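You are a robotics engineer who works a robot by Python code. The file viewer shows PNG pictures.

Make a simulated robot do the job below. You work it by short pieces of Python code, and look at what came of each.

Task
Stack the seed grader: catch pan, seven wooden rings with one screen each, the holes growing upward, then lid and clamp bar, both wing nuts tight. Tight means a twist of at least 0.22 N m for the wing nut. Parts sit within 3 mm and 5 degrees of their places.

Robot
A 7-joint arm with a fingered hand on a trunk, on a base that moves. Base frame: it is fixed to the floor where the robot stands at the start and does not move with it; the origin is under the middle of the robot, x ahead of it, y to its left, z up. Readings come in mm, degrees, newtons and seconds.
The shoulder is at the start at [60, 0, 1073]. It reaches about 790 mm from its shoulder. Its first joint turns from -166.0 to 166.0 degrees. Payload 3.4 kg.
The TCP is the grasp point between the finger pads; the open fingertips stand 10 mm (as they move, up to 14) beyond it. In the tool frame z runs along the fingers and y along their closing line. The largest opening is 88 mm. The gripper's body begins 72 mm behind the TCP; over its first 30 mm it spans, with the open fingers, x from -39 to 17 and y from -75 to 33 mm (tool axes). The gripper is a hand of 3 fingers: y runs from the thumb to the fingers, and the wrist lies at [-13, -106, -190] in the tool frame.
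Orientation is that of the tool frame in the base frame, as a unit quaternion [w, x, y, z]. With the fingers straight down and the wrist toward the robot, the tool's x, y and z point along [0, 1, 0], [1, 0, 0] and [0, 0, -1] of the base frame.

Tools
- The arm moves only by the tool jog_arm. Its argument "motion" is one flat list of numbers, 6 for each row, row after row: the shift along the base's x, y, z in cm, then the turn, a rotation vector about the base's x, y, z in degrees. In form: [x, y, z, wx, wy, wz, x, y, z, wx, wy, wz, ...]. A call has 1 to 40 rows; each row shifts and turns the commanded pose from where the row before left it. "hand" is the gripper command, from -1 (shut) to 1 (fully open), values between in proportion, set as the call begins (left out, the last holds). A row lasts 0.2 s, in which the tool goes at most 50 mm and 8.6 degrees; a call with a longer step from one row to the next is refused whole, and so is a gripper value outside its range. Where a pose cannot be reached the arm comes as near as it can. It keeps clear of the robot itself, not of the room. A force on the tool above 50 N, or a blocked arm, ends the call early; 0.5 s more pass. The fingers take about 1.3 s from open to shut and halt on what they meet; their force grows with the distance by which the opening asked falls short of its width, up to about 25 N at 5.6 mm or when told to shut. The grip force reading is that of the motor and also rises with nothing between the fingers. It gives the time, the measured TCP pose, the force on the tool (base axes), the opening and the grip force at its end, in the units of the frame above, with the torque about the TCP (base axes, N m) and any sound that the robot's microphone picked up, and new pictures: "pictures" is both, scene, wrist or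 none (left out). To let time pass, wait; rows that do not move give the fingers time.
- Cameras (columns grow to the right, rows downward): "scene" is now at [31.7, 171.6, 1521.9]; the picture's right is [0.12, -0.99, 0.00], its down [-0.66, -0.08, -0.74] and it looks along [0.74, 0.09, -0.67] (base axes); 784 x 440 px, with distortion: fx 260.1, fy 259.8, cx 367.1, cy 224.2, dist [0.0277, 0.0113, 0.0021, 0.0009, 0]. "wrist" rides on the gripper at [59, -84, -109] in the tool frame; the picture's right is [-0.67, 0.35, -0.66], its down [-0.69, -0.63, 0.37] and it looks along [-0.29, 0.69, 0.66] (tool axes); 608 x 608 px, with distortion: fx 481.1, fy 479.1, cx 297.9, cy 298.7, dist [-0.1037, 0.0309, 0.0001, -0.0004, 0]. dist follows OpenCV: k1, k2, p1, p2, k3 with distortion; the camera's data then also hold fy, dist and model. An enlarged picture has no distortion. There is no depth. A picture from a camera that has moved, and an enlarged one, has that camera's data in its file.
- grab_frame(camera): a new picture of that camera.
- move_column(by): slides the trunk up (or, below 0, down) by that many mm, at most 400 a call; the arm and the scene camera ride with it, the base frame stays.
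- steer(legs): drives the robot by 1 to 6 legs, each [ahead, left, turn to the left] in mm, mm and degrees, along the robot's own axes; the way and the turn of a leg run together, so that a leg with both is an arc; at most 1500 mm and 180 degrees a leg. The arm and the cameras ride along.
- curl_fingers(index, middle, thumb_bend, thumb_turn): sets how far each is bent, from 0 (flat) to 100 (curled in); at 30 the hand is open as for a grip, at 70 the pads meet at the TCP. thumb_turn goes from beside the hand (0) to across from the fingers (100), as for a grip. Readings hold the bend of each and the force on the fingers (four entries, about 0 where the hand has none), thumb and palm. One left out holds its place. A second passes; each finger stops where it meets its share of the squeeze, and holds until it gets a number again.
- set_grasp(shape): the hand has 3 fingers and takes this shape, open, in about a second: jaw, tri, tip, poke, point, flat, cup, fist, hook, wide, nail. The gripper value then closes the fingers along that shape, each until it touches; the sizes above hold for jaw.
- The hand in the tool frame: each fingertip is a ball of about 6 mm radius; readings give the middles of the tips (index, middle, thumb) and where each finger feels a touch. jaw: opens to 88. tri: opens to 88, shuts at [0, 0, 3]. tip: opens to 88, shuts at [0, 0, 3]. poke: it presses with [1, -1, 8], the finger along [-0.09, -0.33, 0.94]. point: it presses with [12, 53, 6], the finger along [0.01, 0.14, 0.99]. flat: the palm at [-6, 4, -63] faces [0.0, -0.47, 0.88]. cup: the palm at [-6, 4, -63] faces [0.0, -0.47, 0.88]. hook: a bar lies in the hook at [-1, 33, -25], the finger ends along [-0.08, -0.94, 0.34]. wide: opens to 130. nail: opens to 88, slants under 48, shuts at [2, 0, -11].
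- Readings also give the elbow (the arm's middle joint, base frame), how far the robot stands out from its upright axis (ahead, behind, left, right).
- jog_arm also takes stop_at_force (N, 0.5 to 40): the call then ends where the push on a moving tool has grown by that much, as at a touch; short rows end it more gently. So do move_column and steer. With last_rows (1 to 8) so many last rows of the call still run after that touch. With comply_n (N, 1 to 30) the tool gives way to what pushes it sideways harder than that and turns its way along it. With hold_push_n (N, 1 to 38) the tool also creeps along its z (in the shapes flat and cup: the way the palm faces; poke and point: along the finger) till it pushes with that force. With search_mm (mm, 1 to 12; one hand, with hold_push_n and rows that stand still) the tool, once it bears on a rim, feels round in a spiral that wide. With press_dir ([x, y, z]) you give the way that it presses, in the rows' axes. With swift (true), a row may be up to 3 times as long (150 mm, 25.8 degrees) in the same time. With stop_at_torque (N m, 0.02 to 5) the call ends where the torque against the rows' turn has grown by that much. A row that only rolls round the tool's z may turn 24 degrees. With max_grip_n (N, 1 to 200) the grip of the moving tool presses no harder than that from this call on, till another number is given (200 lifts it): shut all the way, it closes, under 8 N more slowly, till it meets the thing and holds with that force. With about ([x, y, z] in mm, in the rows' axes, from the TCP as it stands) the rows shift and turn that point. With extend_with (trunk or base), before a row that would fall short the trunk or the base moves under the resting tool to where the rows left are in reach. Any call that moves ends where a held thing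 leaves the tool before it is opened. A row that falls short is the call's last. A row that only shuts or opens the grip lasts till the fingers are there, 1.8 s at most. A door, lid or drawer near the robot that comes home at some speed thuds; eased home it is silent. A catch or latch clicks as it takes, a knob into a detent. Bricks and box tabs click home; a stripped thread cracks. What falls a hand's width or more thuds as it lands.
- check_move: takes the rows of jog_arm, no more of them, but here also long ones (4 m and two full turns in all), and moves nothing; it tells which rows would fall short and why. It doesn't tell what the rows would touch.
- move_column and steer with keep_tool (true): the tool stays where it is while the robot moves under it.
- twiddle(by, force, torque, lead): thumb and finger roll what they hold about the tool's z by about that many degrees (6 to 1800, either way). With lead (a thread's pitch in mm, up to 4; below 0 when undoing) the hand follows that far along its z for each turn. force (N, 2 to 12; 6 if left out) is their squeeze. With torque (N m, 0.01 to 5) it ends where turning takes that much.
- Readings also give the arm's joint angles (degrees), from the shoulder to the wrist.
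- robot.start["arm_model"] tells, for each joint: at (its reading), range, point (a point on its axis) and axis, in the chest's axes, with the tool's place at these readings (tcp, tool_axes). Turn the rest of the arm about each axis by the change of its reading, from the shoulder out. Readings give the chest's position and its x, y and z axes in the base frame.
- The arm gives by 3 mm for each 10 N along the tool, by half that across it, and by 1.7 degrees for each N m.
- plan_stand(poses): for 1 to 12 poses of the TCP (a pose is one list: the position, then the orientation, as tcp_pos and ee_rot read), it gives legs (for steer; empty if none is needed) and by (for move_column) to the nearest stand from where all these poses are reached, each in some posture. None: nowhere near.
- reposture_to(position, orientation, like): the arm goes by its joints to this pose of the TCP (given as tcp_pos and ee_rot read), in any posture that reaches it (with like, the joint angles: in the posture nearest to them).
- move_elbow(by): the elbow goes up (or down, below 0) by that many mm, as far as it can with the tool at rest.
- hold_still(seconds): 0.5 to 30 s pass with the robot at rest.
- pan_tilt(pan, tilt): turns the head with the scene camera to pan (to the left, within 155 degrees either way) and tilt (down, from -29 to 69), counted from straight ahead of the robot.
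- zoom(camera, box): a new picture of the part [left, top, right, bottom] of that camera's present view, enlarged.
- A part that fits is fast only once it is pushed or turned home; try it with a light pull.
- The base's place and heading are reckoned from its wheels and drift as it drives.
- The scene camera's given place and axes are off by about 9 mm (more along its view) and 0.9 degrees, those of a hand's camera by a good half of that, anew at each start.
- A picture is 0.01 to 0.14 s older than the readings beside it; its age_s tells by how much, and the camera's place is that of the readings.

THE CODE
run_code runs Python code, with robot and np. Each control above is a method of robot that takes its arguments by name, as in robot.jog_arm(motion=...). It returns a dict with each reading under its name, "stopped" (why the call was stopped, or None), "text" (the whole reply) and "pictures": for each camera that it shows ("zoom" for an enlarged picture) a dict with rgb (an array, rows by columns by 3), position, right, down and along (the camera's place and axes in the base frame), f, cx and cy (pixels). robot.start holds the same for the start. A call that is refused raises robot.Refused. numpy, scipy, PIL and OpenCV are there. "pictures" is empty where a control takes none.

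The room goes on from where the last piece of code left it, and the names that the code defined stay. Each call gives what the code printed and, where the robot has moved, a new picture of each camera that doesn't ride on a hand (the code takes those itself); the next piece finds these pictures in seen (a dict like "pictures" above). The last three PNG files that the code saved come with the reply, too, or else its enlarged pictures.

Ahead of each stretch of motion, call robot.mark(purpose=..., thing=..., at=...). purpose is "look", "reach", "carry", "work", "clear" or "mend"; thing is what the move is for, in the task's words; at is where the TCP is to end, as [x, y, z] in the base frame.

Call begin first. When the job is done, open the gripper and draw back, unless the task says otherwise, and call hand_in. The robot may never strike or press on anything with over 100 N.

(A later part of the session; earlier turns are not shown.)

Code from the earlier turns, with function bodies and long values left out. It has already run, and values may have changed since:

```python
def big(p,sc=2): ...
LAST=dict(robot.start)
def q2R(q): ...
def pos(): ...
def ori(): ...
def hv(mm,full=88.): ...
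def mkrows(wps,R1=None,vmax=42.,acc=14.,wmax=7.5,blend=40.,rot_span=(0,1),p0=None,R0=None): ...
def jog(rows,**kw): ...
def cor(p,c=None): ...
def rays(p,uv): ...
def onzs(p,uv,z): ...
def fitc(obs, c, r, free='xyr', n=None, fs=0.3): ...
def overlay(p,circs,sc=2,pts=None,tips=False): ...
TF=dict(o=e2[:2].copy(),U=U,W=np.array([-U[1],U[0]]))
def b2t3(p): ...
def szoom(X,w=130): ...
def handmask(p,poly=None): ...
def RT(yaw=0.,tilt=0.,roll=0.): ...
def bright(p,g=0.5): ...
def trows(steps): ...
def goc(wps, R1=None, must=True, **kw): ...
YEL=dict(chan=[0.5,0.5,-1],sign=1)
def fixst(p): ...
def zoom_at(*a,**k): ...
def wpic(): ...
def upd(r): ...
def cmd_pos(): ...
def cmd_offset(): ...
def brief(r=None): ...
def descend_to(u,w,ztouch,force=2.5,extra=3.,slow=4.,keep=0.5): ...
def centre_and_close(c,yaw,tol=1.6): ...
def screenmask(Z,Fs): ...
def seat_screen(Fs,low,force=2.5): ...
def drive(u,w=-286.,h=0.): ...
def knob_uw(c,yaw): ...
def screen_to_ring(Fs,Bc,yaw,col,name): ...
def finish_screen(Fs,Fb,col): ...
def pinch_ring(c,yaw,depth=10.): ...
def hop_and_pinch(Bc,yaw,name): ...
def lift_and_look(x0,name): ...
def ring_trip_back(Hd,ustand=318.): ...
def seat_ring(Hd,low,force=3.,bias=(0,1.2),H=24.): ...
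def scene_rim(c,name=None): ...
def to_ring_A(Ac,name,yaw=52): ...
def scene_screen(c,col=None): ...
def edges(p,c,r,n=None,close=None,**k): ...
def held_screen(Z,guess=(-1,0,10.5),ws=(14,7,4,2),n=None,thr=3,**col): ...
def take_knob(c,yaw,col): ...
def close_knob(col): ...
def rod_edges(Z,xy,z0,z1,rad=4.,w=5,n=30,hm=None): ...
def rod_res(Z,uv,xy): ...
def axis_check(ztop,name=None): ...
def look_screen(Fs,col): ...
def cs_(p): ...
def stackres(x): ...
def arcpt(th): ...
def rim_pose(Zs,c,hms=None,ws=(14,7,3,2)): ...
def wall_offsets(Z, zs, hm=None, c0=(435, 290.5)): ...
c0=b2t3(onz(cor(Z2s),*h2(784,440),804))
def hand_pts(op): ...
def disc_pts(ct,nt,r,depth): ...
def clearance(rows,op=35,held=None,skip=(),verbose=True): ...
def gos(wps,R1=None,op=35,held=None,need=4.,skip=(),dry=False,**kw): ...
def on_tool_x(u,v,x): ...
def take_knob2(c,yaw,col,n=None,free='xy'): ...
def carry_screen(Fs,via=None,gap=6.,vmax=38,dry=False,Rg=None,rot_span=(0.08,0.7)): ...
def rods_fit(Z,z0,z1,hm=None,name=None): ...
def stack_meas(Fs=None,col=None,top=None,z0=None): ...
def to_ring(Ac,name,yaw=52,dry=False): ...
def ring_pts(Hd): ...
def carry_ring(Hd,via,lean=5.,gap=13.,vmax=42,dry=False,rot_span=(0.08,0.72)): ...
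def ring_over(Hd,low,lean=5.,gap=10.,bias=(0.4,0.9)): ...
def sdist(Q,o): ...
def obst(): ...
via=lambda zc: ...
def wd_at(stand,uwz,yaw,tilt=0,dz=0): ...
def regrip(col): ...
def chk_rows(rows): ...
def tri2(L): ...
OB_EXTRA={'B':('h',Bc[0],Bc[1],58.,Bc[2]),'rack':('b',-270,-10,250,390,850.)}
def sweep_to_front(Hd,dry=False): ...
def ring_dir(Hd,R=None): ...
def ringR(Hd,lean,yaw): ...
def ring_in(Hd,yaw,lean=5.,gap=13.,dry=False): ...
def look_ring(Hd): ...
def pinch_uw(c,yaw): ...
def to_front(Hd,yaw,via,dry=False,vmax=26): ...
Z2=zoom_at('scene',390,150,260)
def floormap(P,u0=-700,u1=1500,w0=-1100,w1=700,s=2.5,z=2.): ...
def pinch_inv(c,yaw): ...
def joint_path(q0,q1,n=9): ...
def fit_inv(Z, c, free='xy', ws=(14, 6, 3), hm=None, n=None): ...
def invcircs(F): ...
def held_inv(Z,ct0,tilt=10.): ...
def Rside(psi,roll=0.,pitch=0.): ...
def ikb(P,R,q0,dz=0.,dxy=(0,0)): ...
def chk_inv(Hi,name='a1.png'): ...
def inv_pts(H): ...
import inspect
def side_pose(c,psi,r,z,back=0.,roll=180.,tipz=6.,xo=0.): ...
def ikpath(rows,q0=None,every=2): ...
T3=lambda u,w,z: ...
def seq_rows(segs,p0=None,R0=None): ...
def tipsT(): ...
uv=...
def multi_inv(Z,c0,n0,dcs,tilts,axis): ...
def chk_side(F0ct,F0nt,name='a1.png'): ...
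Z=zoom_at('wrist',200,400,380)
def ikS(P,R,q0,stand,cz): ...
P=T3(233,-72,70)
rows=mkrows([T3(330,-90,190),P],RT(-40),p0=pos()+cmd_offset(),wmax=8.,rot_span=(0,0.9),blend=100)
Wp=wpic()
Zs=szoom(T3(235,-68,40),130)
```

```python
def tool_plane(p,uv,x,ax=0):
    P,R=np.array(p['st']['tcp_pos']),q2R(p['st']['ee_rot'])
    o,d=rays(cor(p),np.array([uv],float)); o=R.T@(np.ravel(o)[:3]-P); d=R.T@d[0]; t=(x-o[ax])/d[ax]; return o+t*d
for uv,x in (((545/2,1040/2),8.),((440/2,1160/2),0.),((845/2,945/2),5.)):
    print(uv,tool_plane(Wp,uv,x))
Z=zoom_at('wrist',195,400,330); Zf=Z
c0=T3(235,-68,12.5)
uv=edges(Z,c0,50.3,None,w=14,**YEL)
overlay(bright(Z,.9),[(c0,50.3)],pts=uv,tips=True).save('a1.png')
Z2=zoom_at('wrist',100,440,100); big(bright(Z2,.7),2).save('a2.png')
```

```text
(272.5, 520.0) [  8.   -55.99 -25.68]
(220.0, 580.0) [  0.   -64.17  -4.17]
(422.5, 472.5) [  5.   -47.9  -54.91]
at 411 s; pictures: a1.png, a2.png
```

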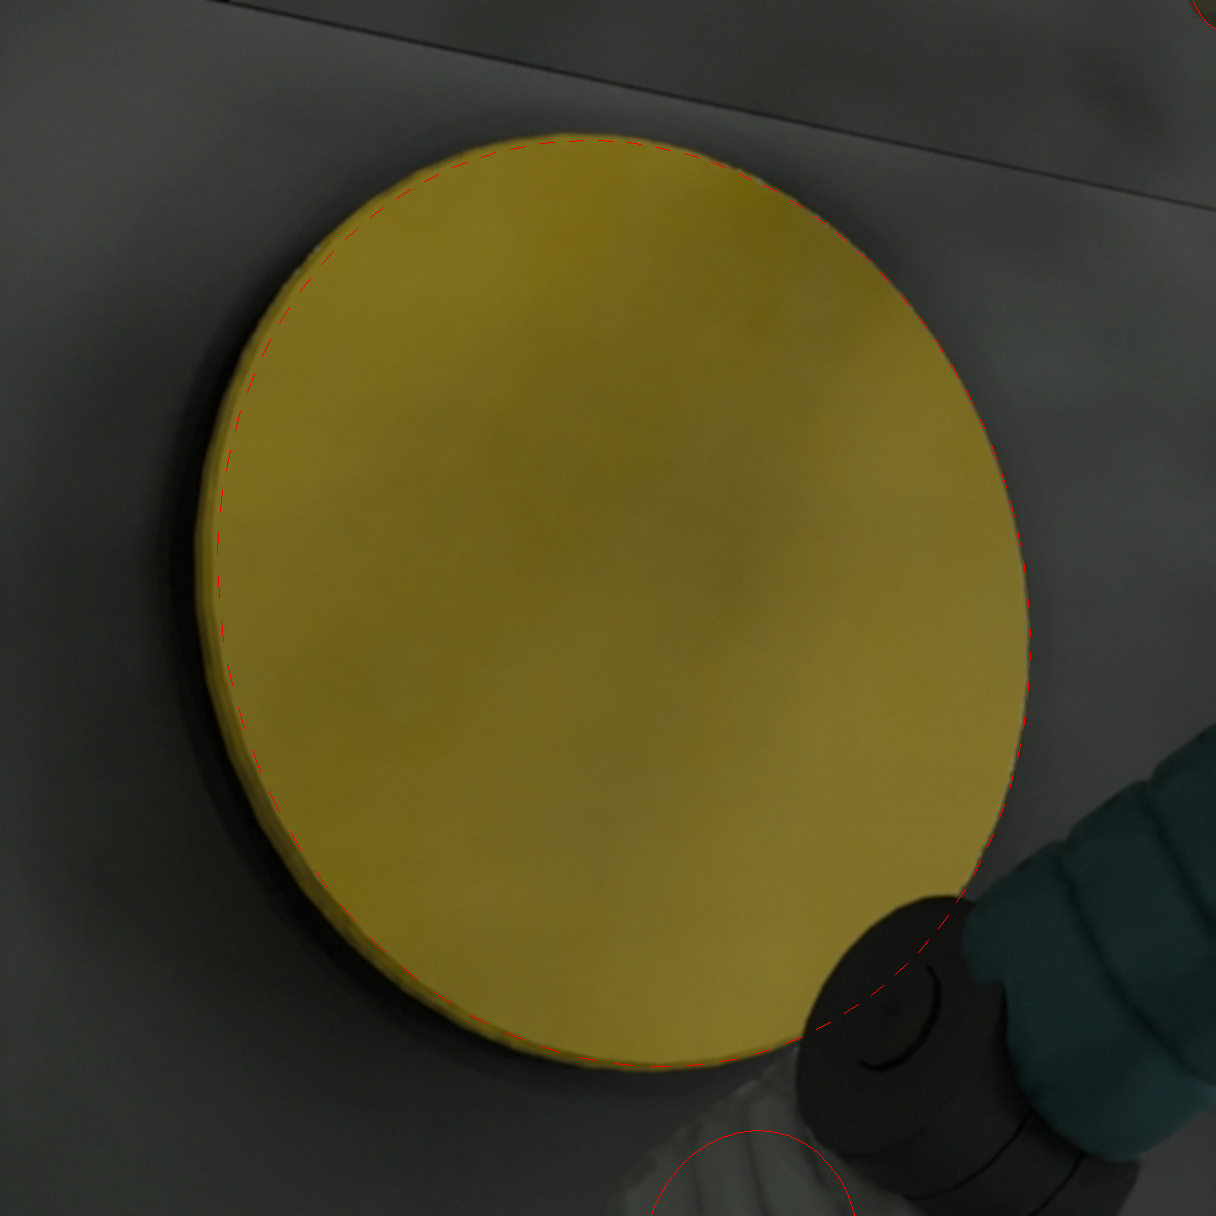

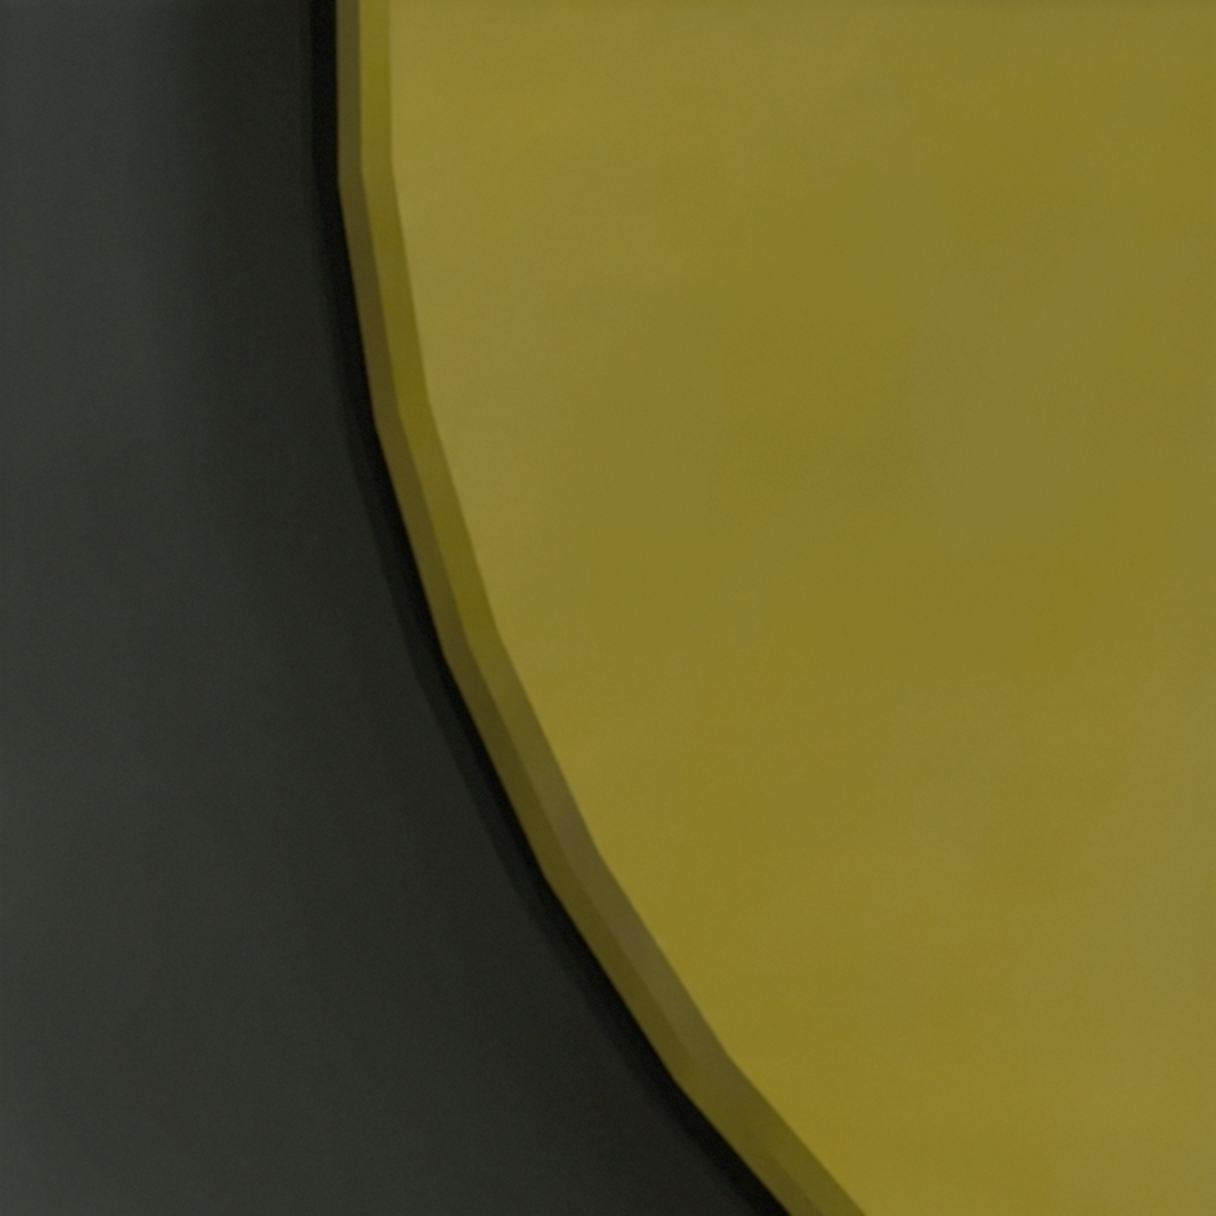

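```python
YO=dict(chan=[0.5,0.5,-1],sign=-1,thr=2.5)
def plate(Z,c0,n=None,free='xyz',ws=(16,8,4),name='a1.png',r=50.6):
    hm=handmask(Z); F=dict(c=np.array(c0,float),r=r,n=n)
    for w in ws:
        uv=edges(Z,F['c'],r,F['n'],w=w,**YO)
        F=fitc([(Z,uv)],F['c'],r,free,F['n'],0.3)
    F['n']=F['n']/np.linalg.norm(F['n']); R=ori(); F['ct']=R.T@(F['c']-pos()); F['nt']=R.T@F['n']
    print('plate',b2t3(F['c']).round(1),'lean',np.degrees([F['n'][:2]@TF['U'],F['n'][:2]@TF['W']]).round(1),'in tool',F['ct'].round(1),F['nt'].round(3),'med %.2f inl %.2f N %d'%(F['med'],F['inl'],F['N']))
    if name: overlay(bright(Z,.9),[F],pts=uv,tips=True).save(name)
    return F
Fp=plate(Zf,c0); Fp2=plate(Zf,Fp['c'],free='xyzab',ws=(5,3),name=None)
```

```text
plate [233.5 -67.9  13.2] lean [0. 0.] in tool [ 3.3  4.2 56. ] [ 0.    0.01 -1.  ] med 0.07 inl 0.99 N 165
plate [233.6 -67.8  12.6] lean [-0.8 -0.2] in tool [ 3.3  4.4 56.7] [ 0.01 -0.   -1.  ] med 0.07 inl 1.00 N 164
at 411 s; pictures: a1.png
```

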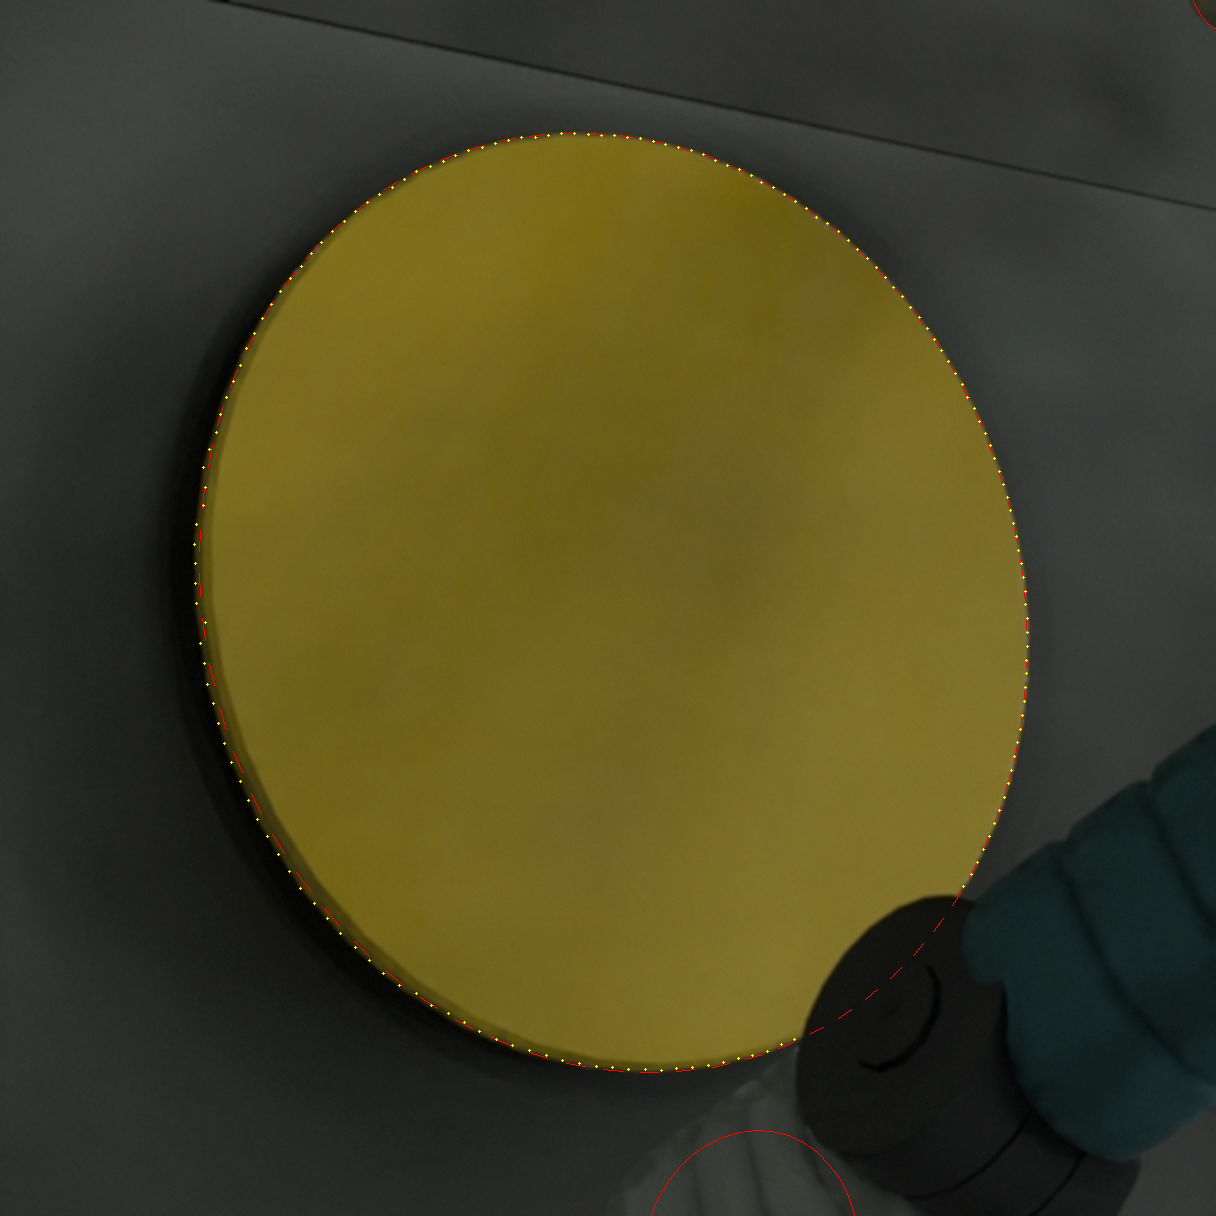

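```python
R=RT(-40); tgt=np.r_[Fp['c'][:2],8.8]+R[:,0]*1.0
r=goc([tgt+[0,0,22],tgt],R,vmax=20,acc=8,blend=12,hand=hv(114,130)); brief(); print(LAST['fingertips'],tipsT())
Z=zoom_at('wrist',340,340,560); Fp3=plate(Z,Fp['c'],ws=(12,6,3))
```

```text
t 412.2 tcp [231.  -67.1   7.3] cmd-true [ 1.6 -0.1  1.4] F [ 0.2 -1.1  0.1] open 113.6 grip 0.0 [0.1, 0.1, 0.0] q [33, 90, 13, 93, 22, -43, -18] 
[[4.9, 62.2, -5.1], [-9.9, 63.4, -4.1], [0.1, -63.8, -6.2]] [[ 267.3  -16.4   12. ]
 [ 279.4  -25.    10.9]
 [ 189.8 -115.8   14. ]]
plate [230.9 -67.8  14.5] lean [0. 0.] in tool [-0.3 -0.6 -7.1] [ 0.   -0.01 -1.  ] med 0.08 inl 0.99 N 108
at 412 s; pictures: scene, a1.png
```

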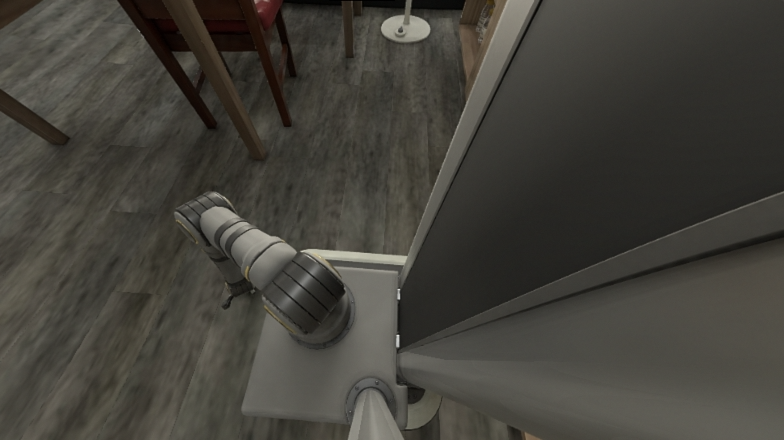

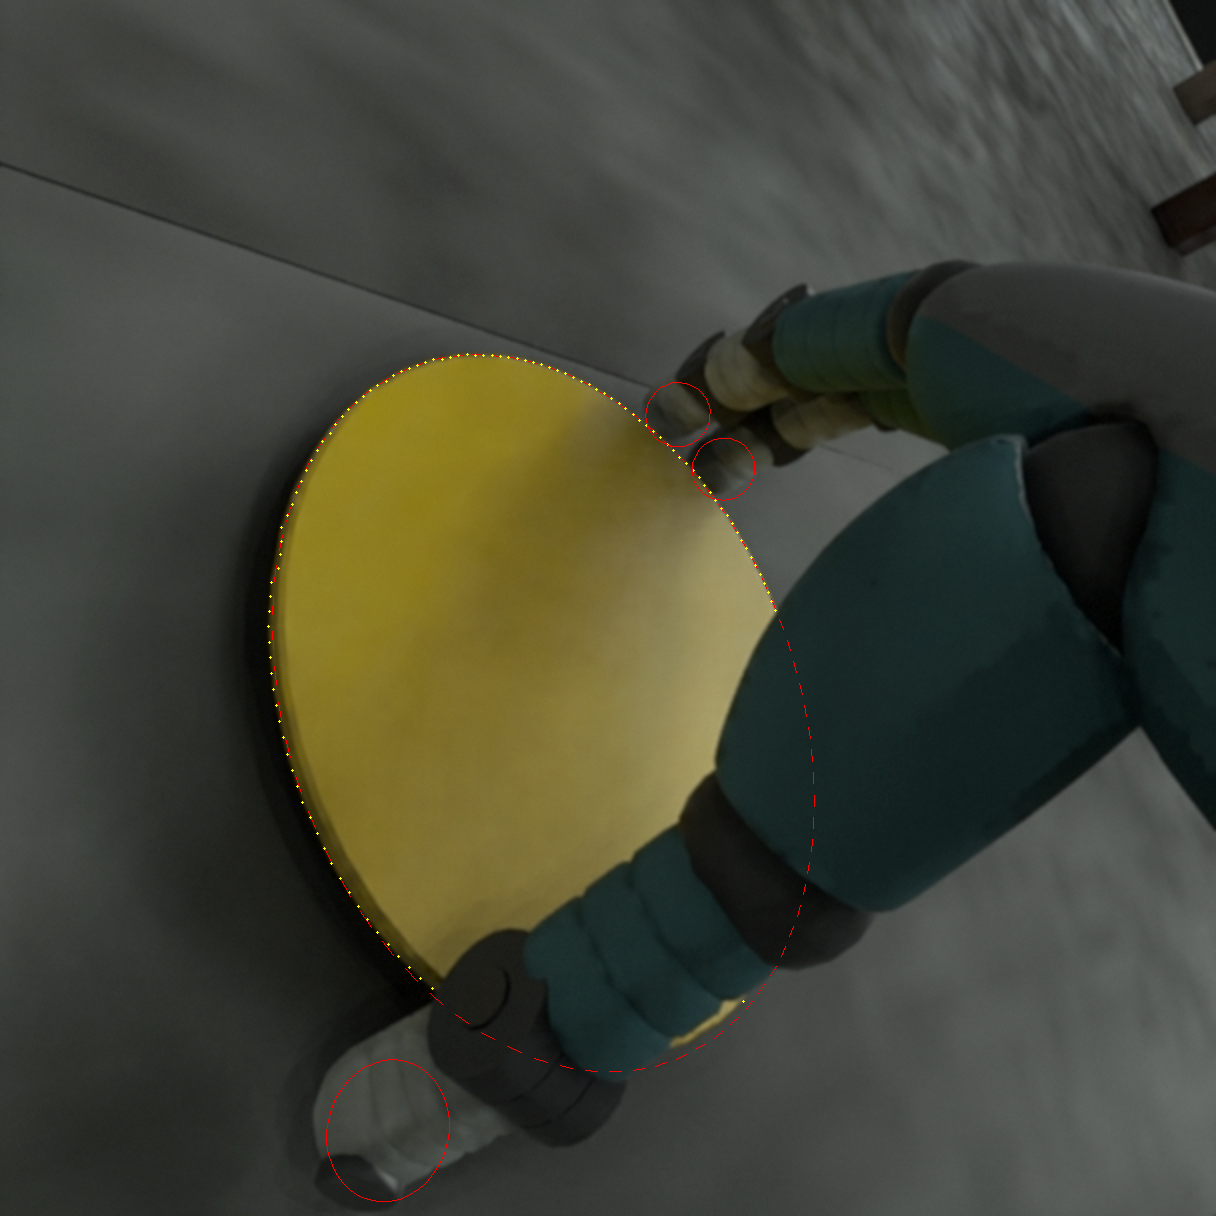

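```python
r=jog(np.zeros((1,6)),hand=hv(80,130),max_grip_n=7); brief(); print(LAST['fingertips'])
Z=zoom_at('wrist',340,340,560); Fp4=plate(Z,Fp3['c'],ws=(12,6,3),free='xyzab')
```

```text
t 413.5 tcp [231.8 -67.4   8.1] cmd-true [ 1.  -0.   0.8] F [-0.  -1.1  3. ] open 95.4 grip 7.4 [5.7, 3.7, 8.3] q [33, 90, 13, 93, 22, -43, -18] 
   >> mean force: [-0.08, -0.12, 1.11] / touch: [[5.7, 48.9, -3.2], [-8.1, 51.7, 1.4], [0.4, -50.1, -6.6]]
[[4.5, 54.3, -0.1], [-9.9, 53.5, 1.0], [-0.1, -54.8, -0.5]]
plate [231.6 -67.5  12.9] lean [-1.2  2.2] in tool [ 0.1 -0.3 -4.8] [ 0.04  0.01 -1.  ] med 0.10 inl 1.00 N 123
at 414 s; pictures: scene, a1.png
```

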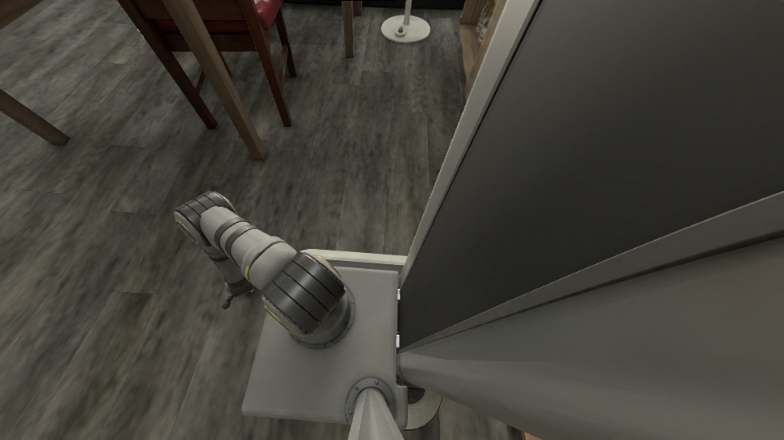

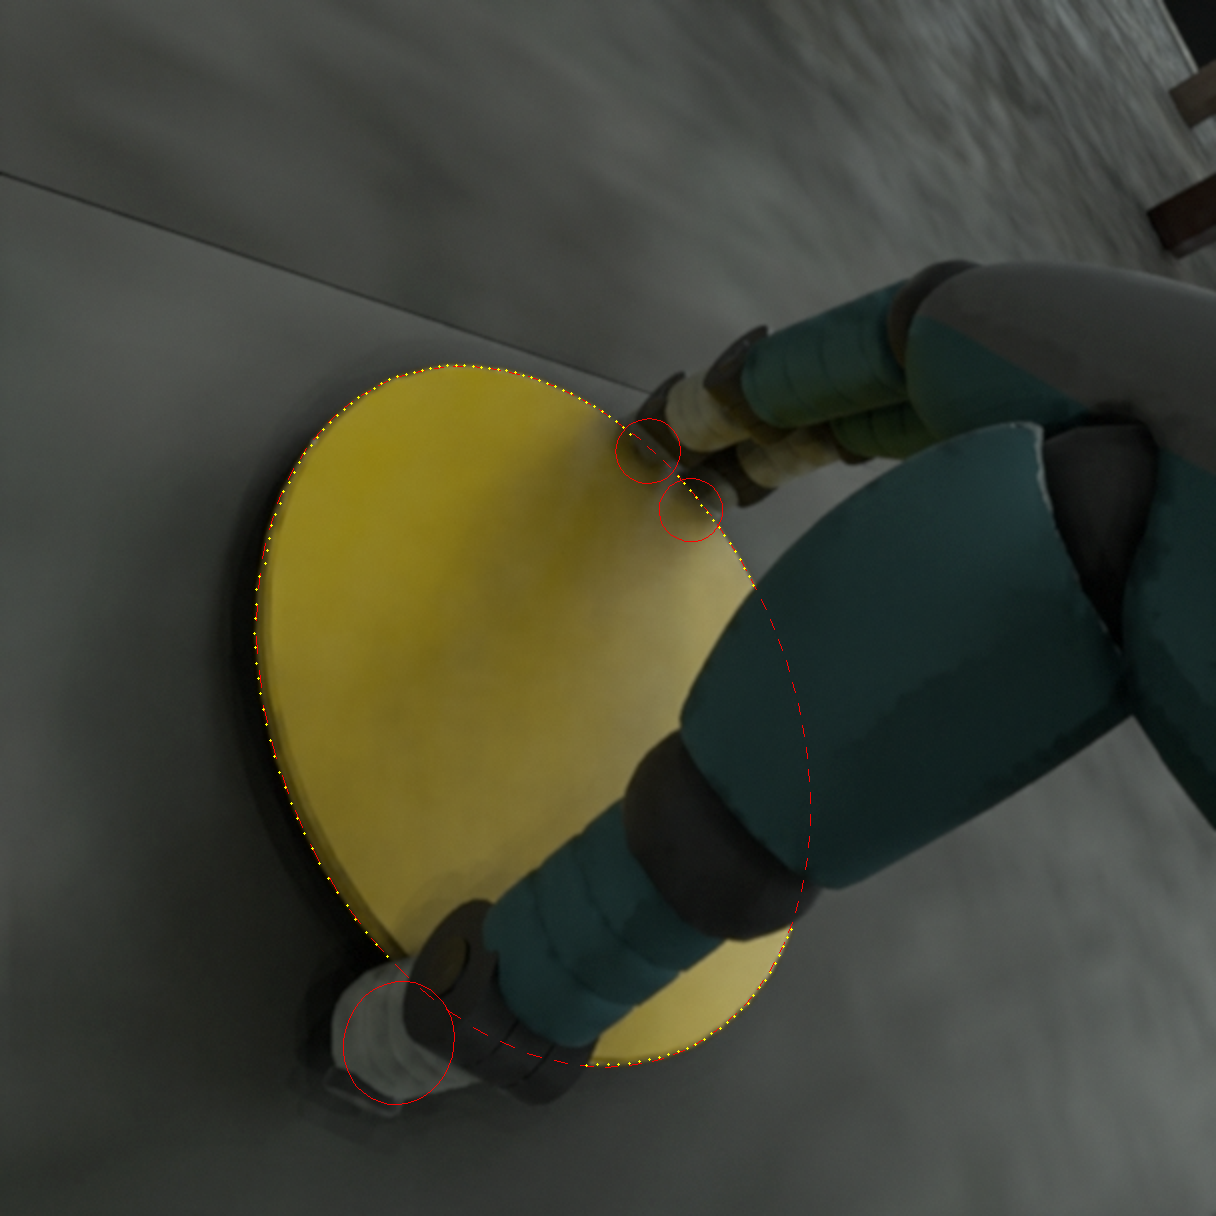

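```python
robot.mark(purpose='mend',thing='4 mm screen, from the floor up to the table',at=[float(x) for x in T3(475,20,810)])
r=jog(trows([(0,0,3),(0,0,6),(0,0,7),(0,0,4)])); brief(); print(LAST['fingertips'])
Z=zoom_at('wrist',340,340,560); Fp5=plate(Z,pos()+ori()@Fp4['ct'],n=ori()@Fp4['nt'],ws=(16,8,4,3),free='xyzab')
```

```text
t 414.7 tcp [232.7 -65.3  28.2] cmd-true [ 0.1 -2.   0.7] F [-0.1 -0.4 -0.4] open 94.8 grip 7.3 [6.2, 3.0, 9.2] q [33, 85, 13, 98, 22, -43, -18] 
   >> touch: [[5.4, 49.8, -2.9], [-8.5, 50.3, -1.8], [1.4, -48.8, -6.4]]
[[4.5, 54.3, -0.1], [-9.9, 53.5, 1.0], [1.1, -53.4, -0.9]]
plate [232.7 -65.   32.4] lean [-3.1  4. ] in tool [ 0.2  0.2 -4.2] [ 0.09  0.01 -1.  ] med 0.10 inl 0.99 N 123
at 415 s; pictures: scene, a1.png
```

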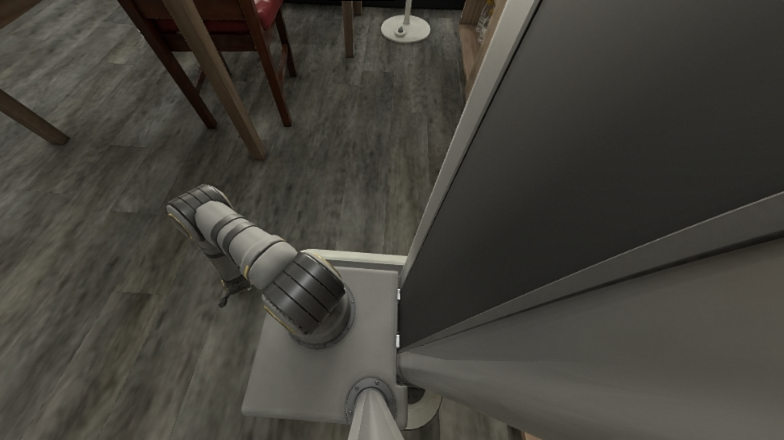

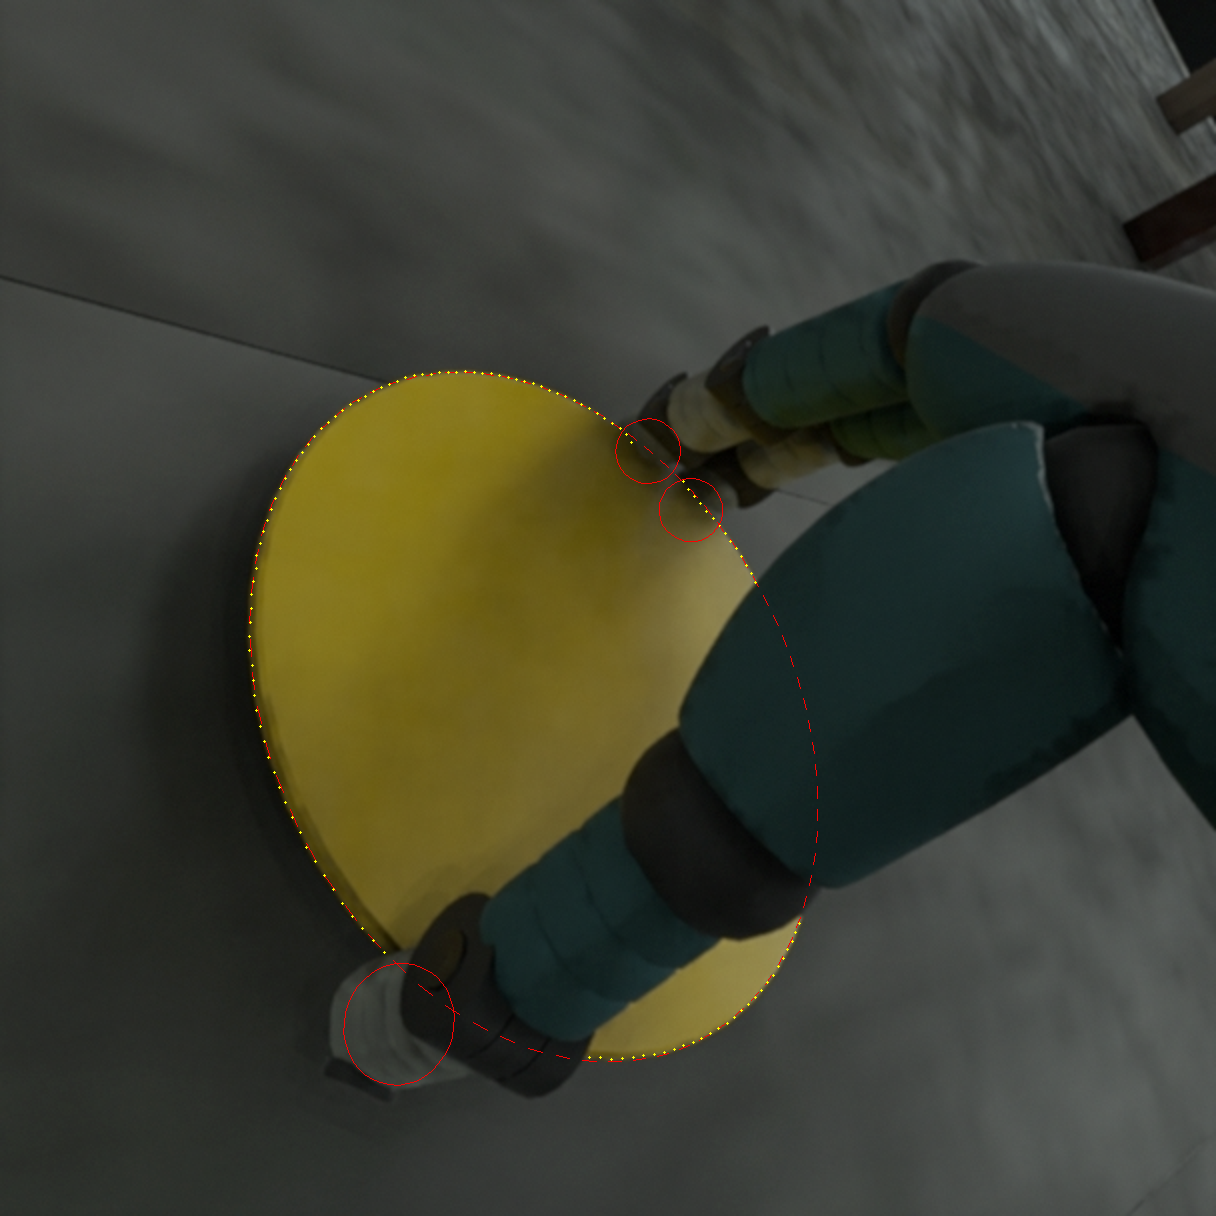

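```python
r=upd(robot.hold_still(seconds=2)); brief(); print(LAST['fingertips'])
Z=zoom_at('wrist',340,340,560); Fp6=plate(Z,pos()+ori()@Fp5['ct'],n=ori()@Fp5['nt'],ws=(16,8,4,3),free='xyzab')
```

```text
t 416.7 tcp [232.7 -65.3  28. ] cmd-true [ 0.1 -2.   0.8] F [-0.6 -0.8 -0.1] open 94.9 grip 7.5 [6.1, 3.1, 9.5] q [33, 85, 13, 98, 22, -43, -18] 
   >> mean force: [-0.24, 0.1, -0.47] / touch: [[4.1, 50.1, -2.5], [-9.4, 50.8, -1.9], [0.7, -49.1, -5.3]]
[[4.5, 54.3, -0.1], [-8.8, 53.1, 2.4], [-0.2, -54.0, -1.0]]
plate [232.9 -65.1  32.5] lean [-3.1  4.4] in tool [-0.   0.3 -4.5] [ 0.09  0.02 -1.  ] med 0.10 inl 0.98 N 127
at 417 s; pictures: scene, a1.png
```

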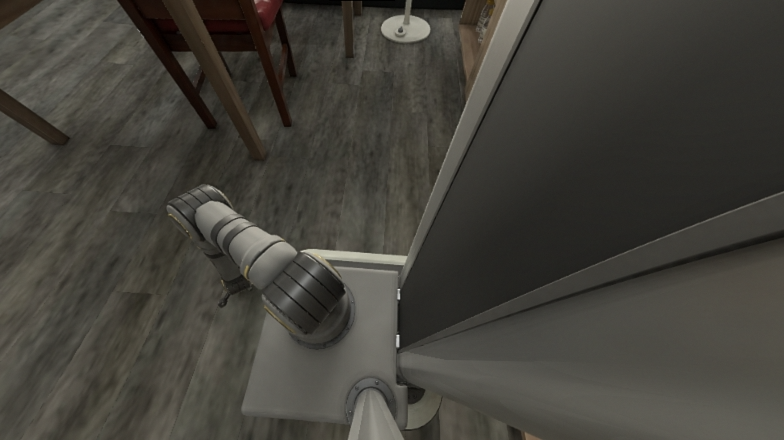

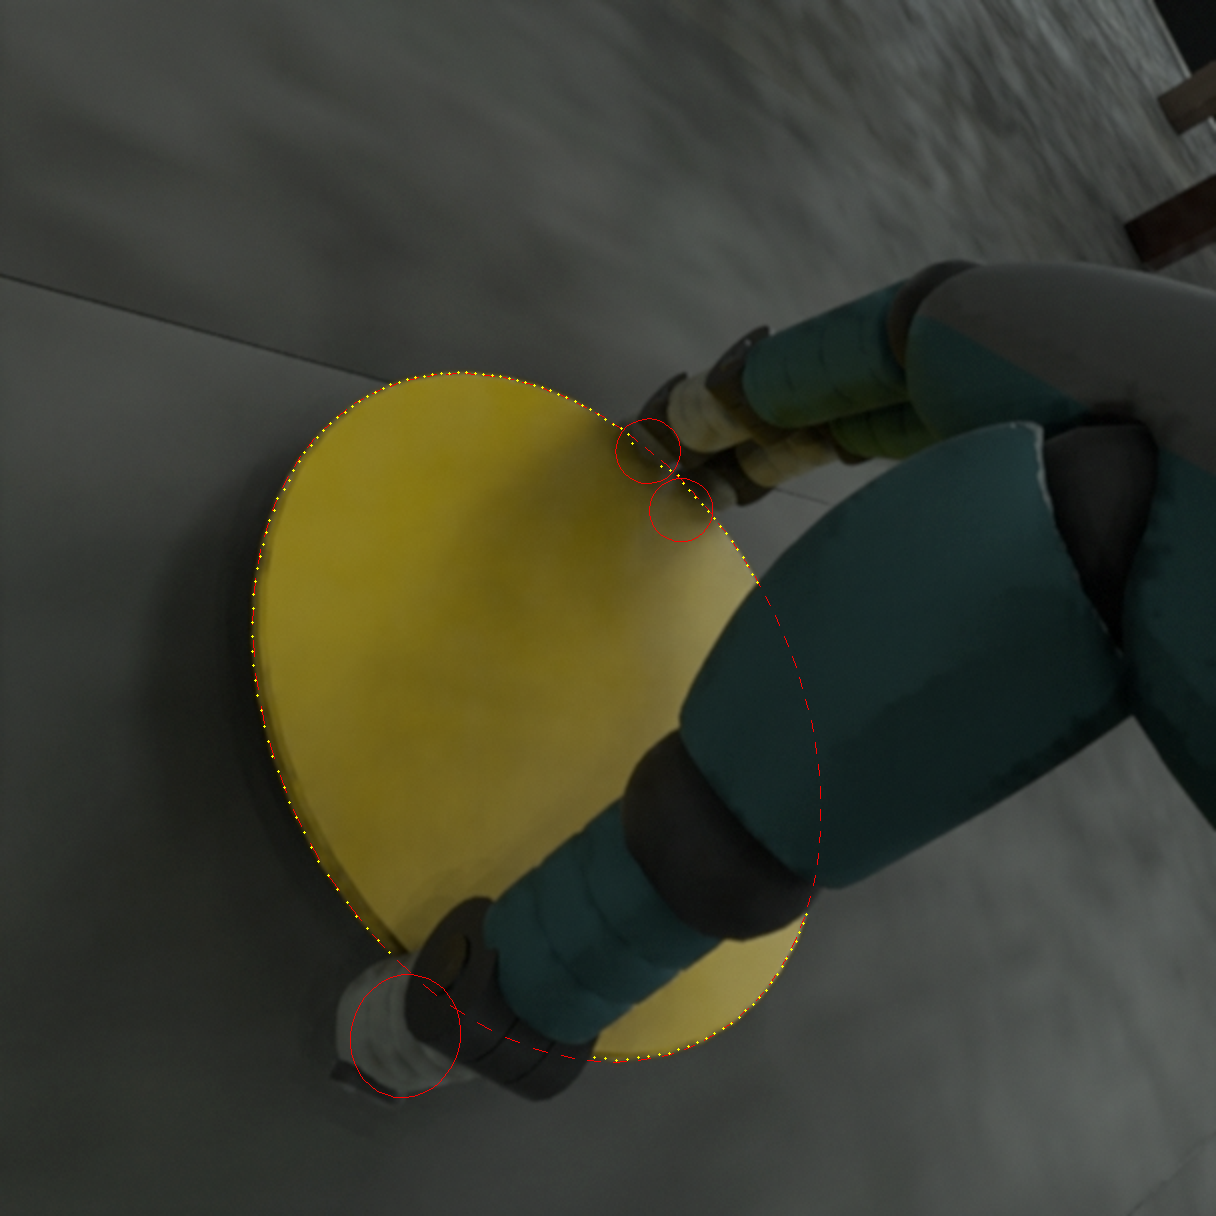

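```python
r=goc([T3(245,-85,110),T3(430,-95,360)],None,vmax=36,acc=9,blend=80); brief(); print(LAST['fingertips'])
Z=zoom_at('wrist',340,340,560); Fp7=plate(Z,pos()+ori()@Fp6['ct'],n=ori()@Fp6['nt'],ws=(16,8,4,3),free='xyzab')
if not r['stopped'] and abs(Fp7['ct'][2]+4.5)<2 and abs(Fp7['nt'][0])<0.2:
    r=upd(robot.move_column(by=400)); brief()
    r=upd(robot.move_column(by=85)); brief(); print(LAST['fingertips'],LAST['chest position'])
    Wp=wpic(); overlay(bright(Wp,.9),[(pos()+ori()@Fp7['ct'],50.3,ori()@Fp7['nt'])],tips=True).save('a2.png')
```

```text
t 420.1 tcp [428.1 -95.9 360.4] cmd-true [ 1.9  1.  -0.3] F [-0.4 -0.  -0.1] open 96.5 grip 6.9 [5.3, 3.1, 8.7] q [59, 26, 12, 112, 10, 6, -20] 
   >> touch: [[4.1, 50.0, -1.8], [-8.6, 50.8, -2.7], [0.6, -48.9, -6.2]]
[[4.5, 54.3, -0.1], [-9.4, 54.3, 2.0], [0.7, -52.4, -1.4]]
plate [428.5 -95.1 364.9] lean [-6.8  7.8] in tool [ 0.2  0.9 -4.5] [ 0.18  0.02 -0.98] med 0.10 inl 0.98 N 129
t 425.4 tcp [430.  -96.  759.3] cmd-true [-1.5  0.3  1.4] F [-0.7 -0.7 -0.5] open 93.8 grip 7.7 [4.1, 2.9, 7.1] q [59, 25, 11, 112, 12, 6, -22] 
   >> touch: [[5.4, 49.8, -0.6], [-8.7, 50.0, -3.6], [-0.9, -50.0, -4.9]]
t 427.1 tcp [428.9 -95.1 845.4] cmd-true [-0.6 -0.5  0.3] F [ 0.3  0.4 -0.9] open 95.8 grip 7.1 [5.1, 3.7, 8.9] q [59, 26, 11, 112, 12, 6, -21] 
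   >> touch: [[5.2, 50.7, -2.0], [-8.5, 50.9, -3.9], [0.8, -47.9, -5.6]]
[[5.2, 54.5, 1.0], [-9.0, 54.3, 1.4], [-0.1, -53.2, -1.1]] [1547.9, -1106.0, 1022.3]
at 427 s; pictures: scene, a1.png, a2.png
```

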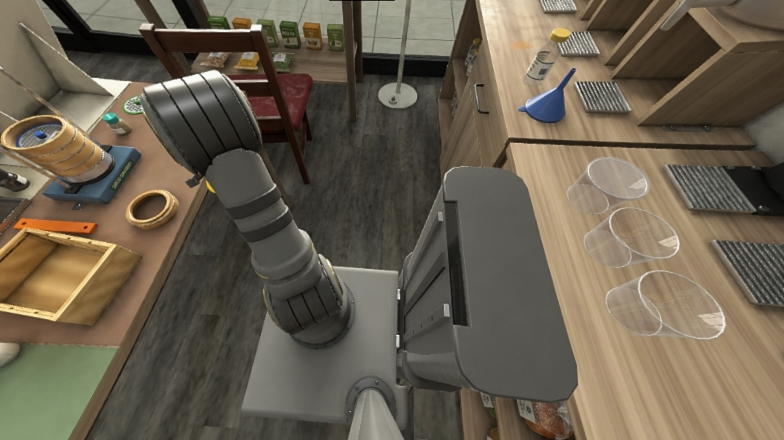

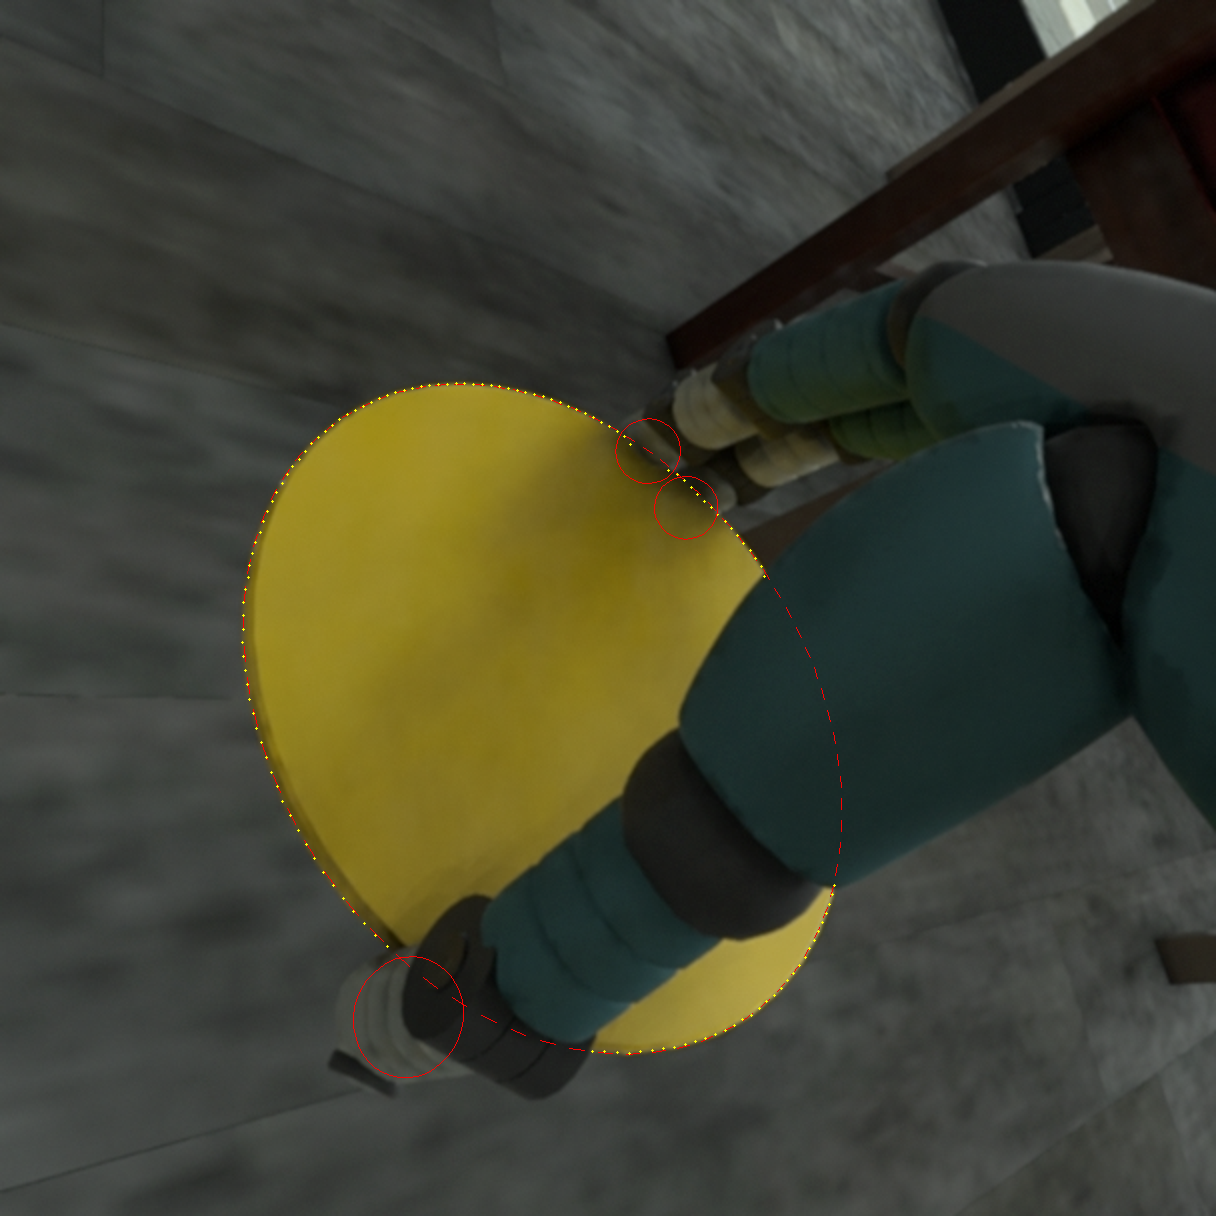

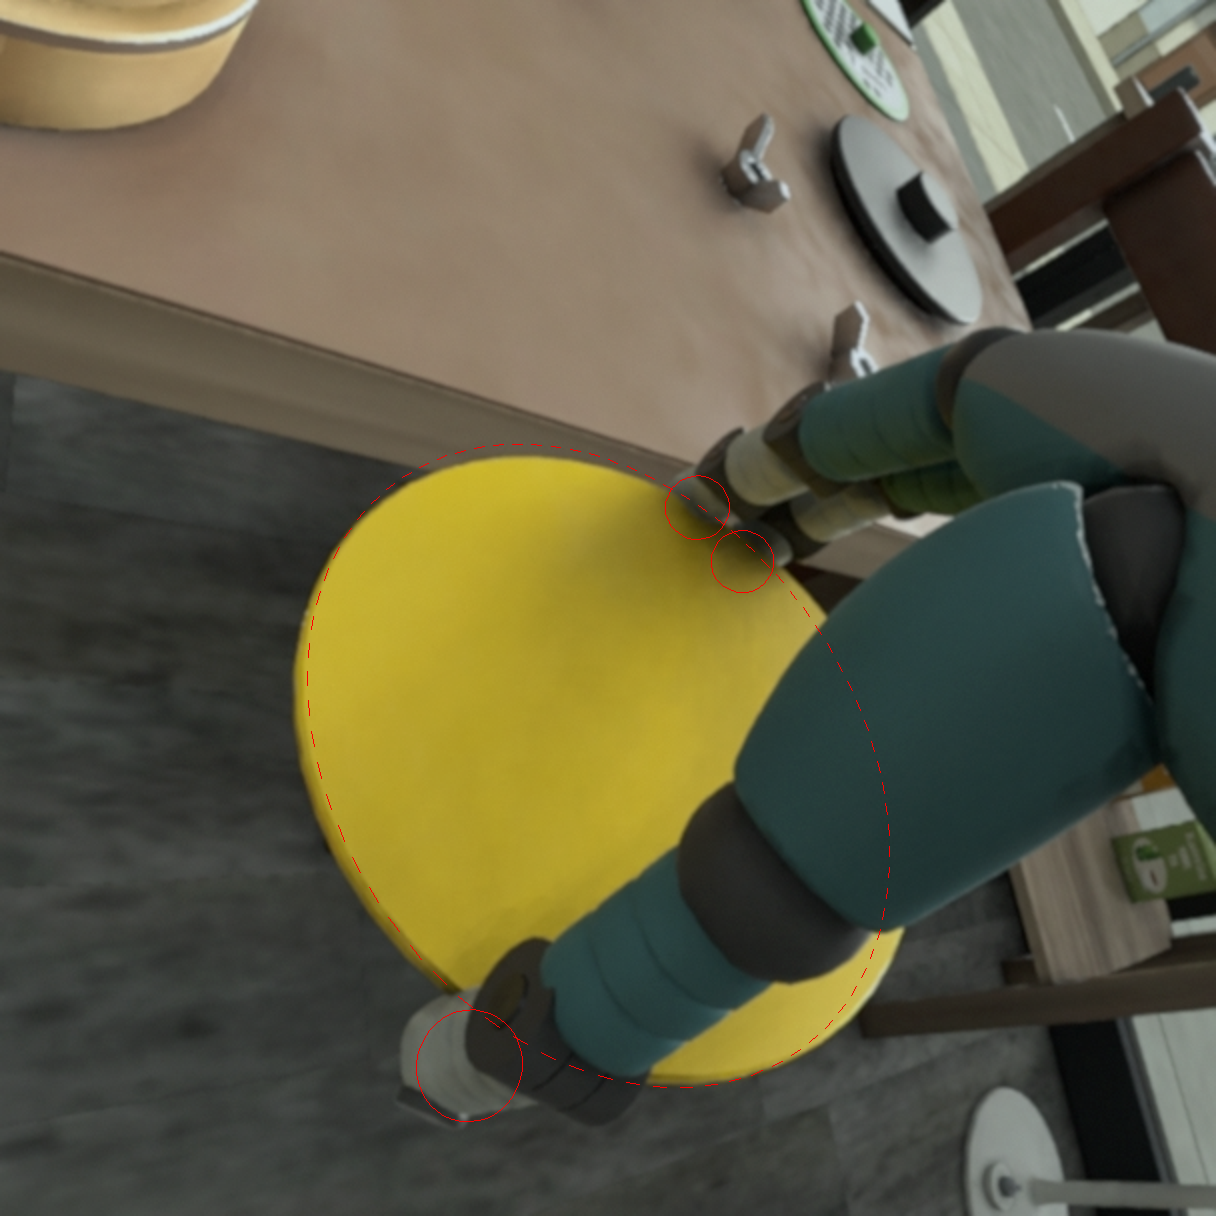

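```python
Z=zoom_at('wrist',320,340,520); Fp8=plate(Z,pos()+ori()@Fp7['ct'],n=ori()@np.array([0.27,0.02,-0.96]),ws=(16,8,4,3),free='xyzab')
Ze=zoom_at('wrist',150,200,290); big(bright(Ze,.9),2).save('a2.png')
for uv in ((0,126),(150,174),(300,222)):
    print(b2t3(onzs(cor(Wp),np.array([uv],float),800.5)[0]))
```

```text
plate [429.4 -93.9 849.6] lean [-11.9  11.5] in tool [ 0.4  1.2 -4.2] [ 0.29  0.01 -0.96] med 0.07 inl 0.98 N 127
[348.31  -3.51 800.5 ]
[402.73  -5.18 800.5 ]
[482.94  -6.75 800.5 ]
at 427 s; pictures: a1.png, a2.png
```

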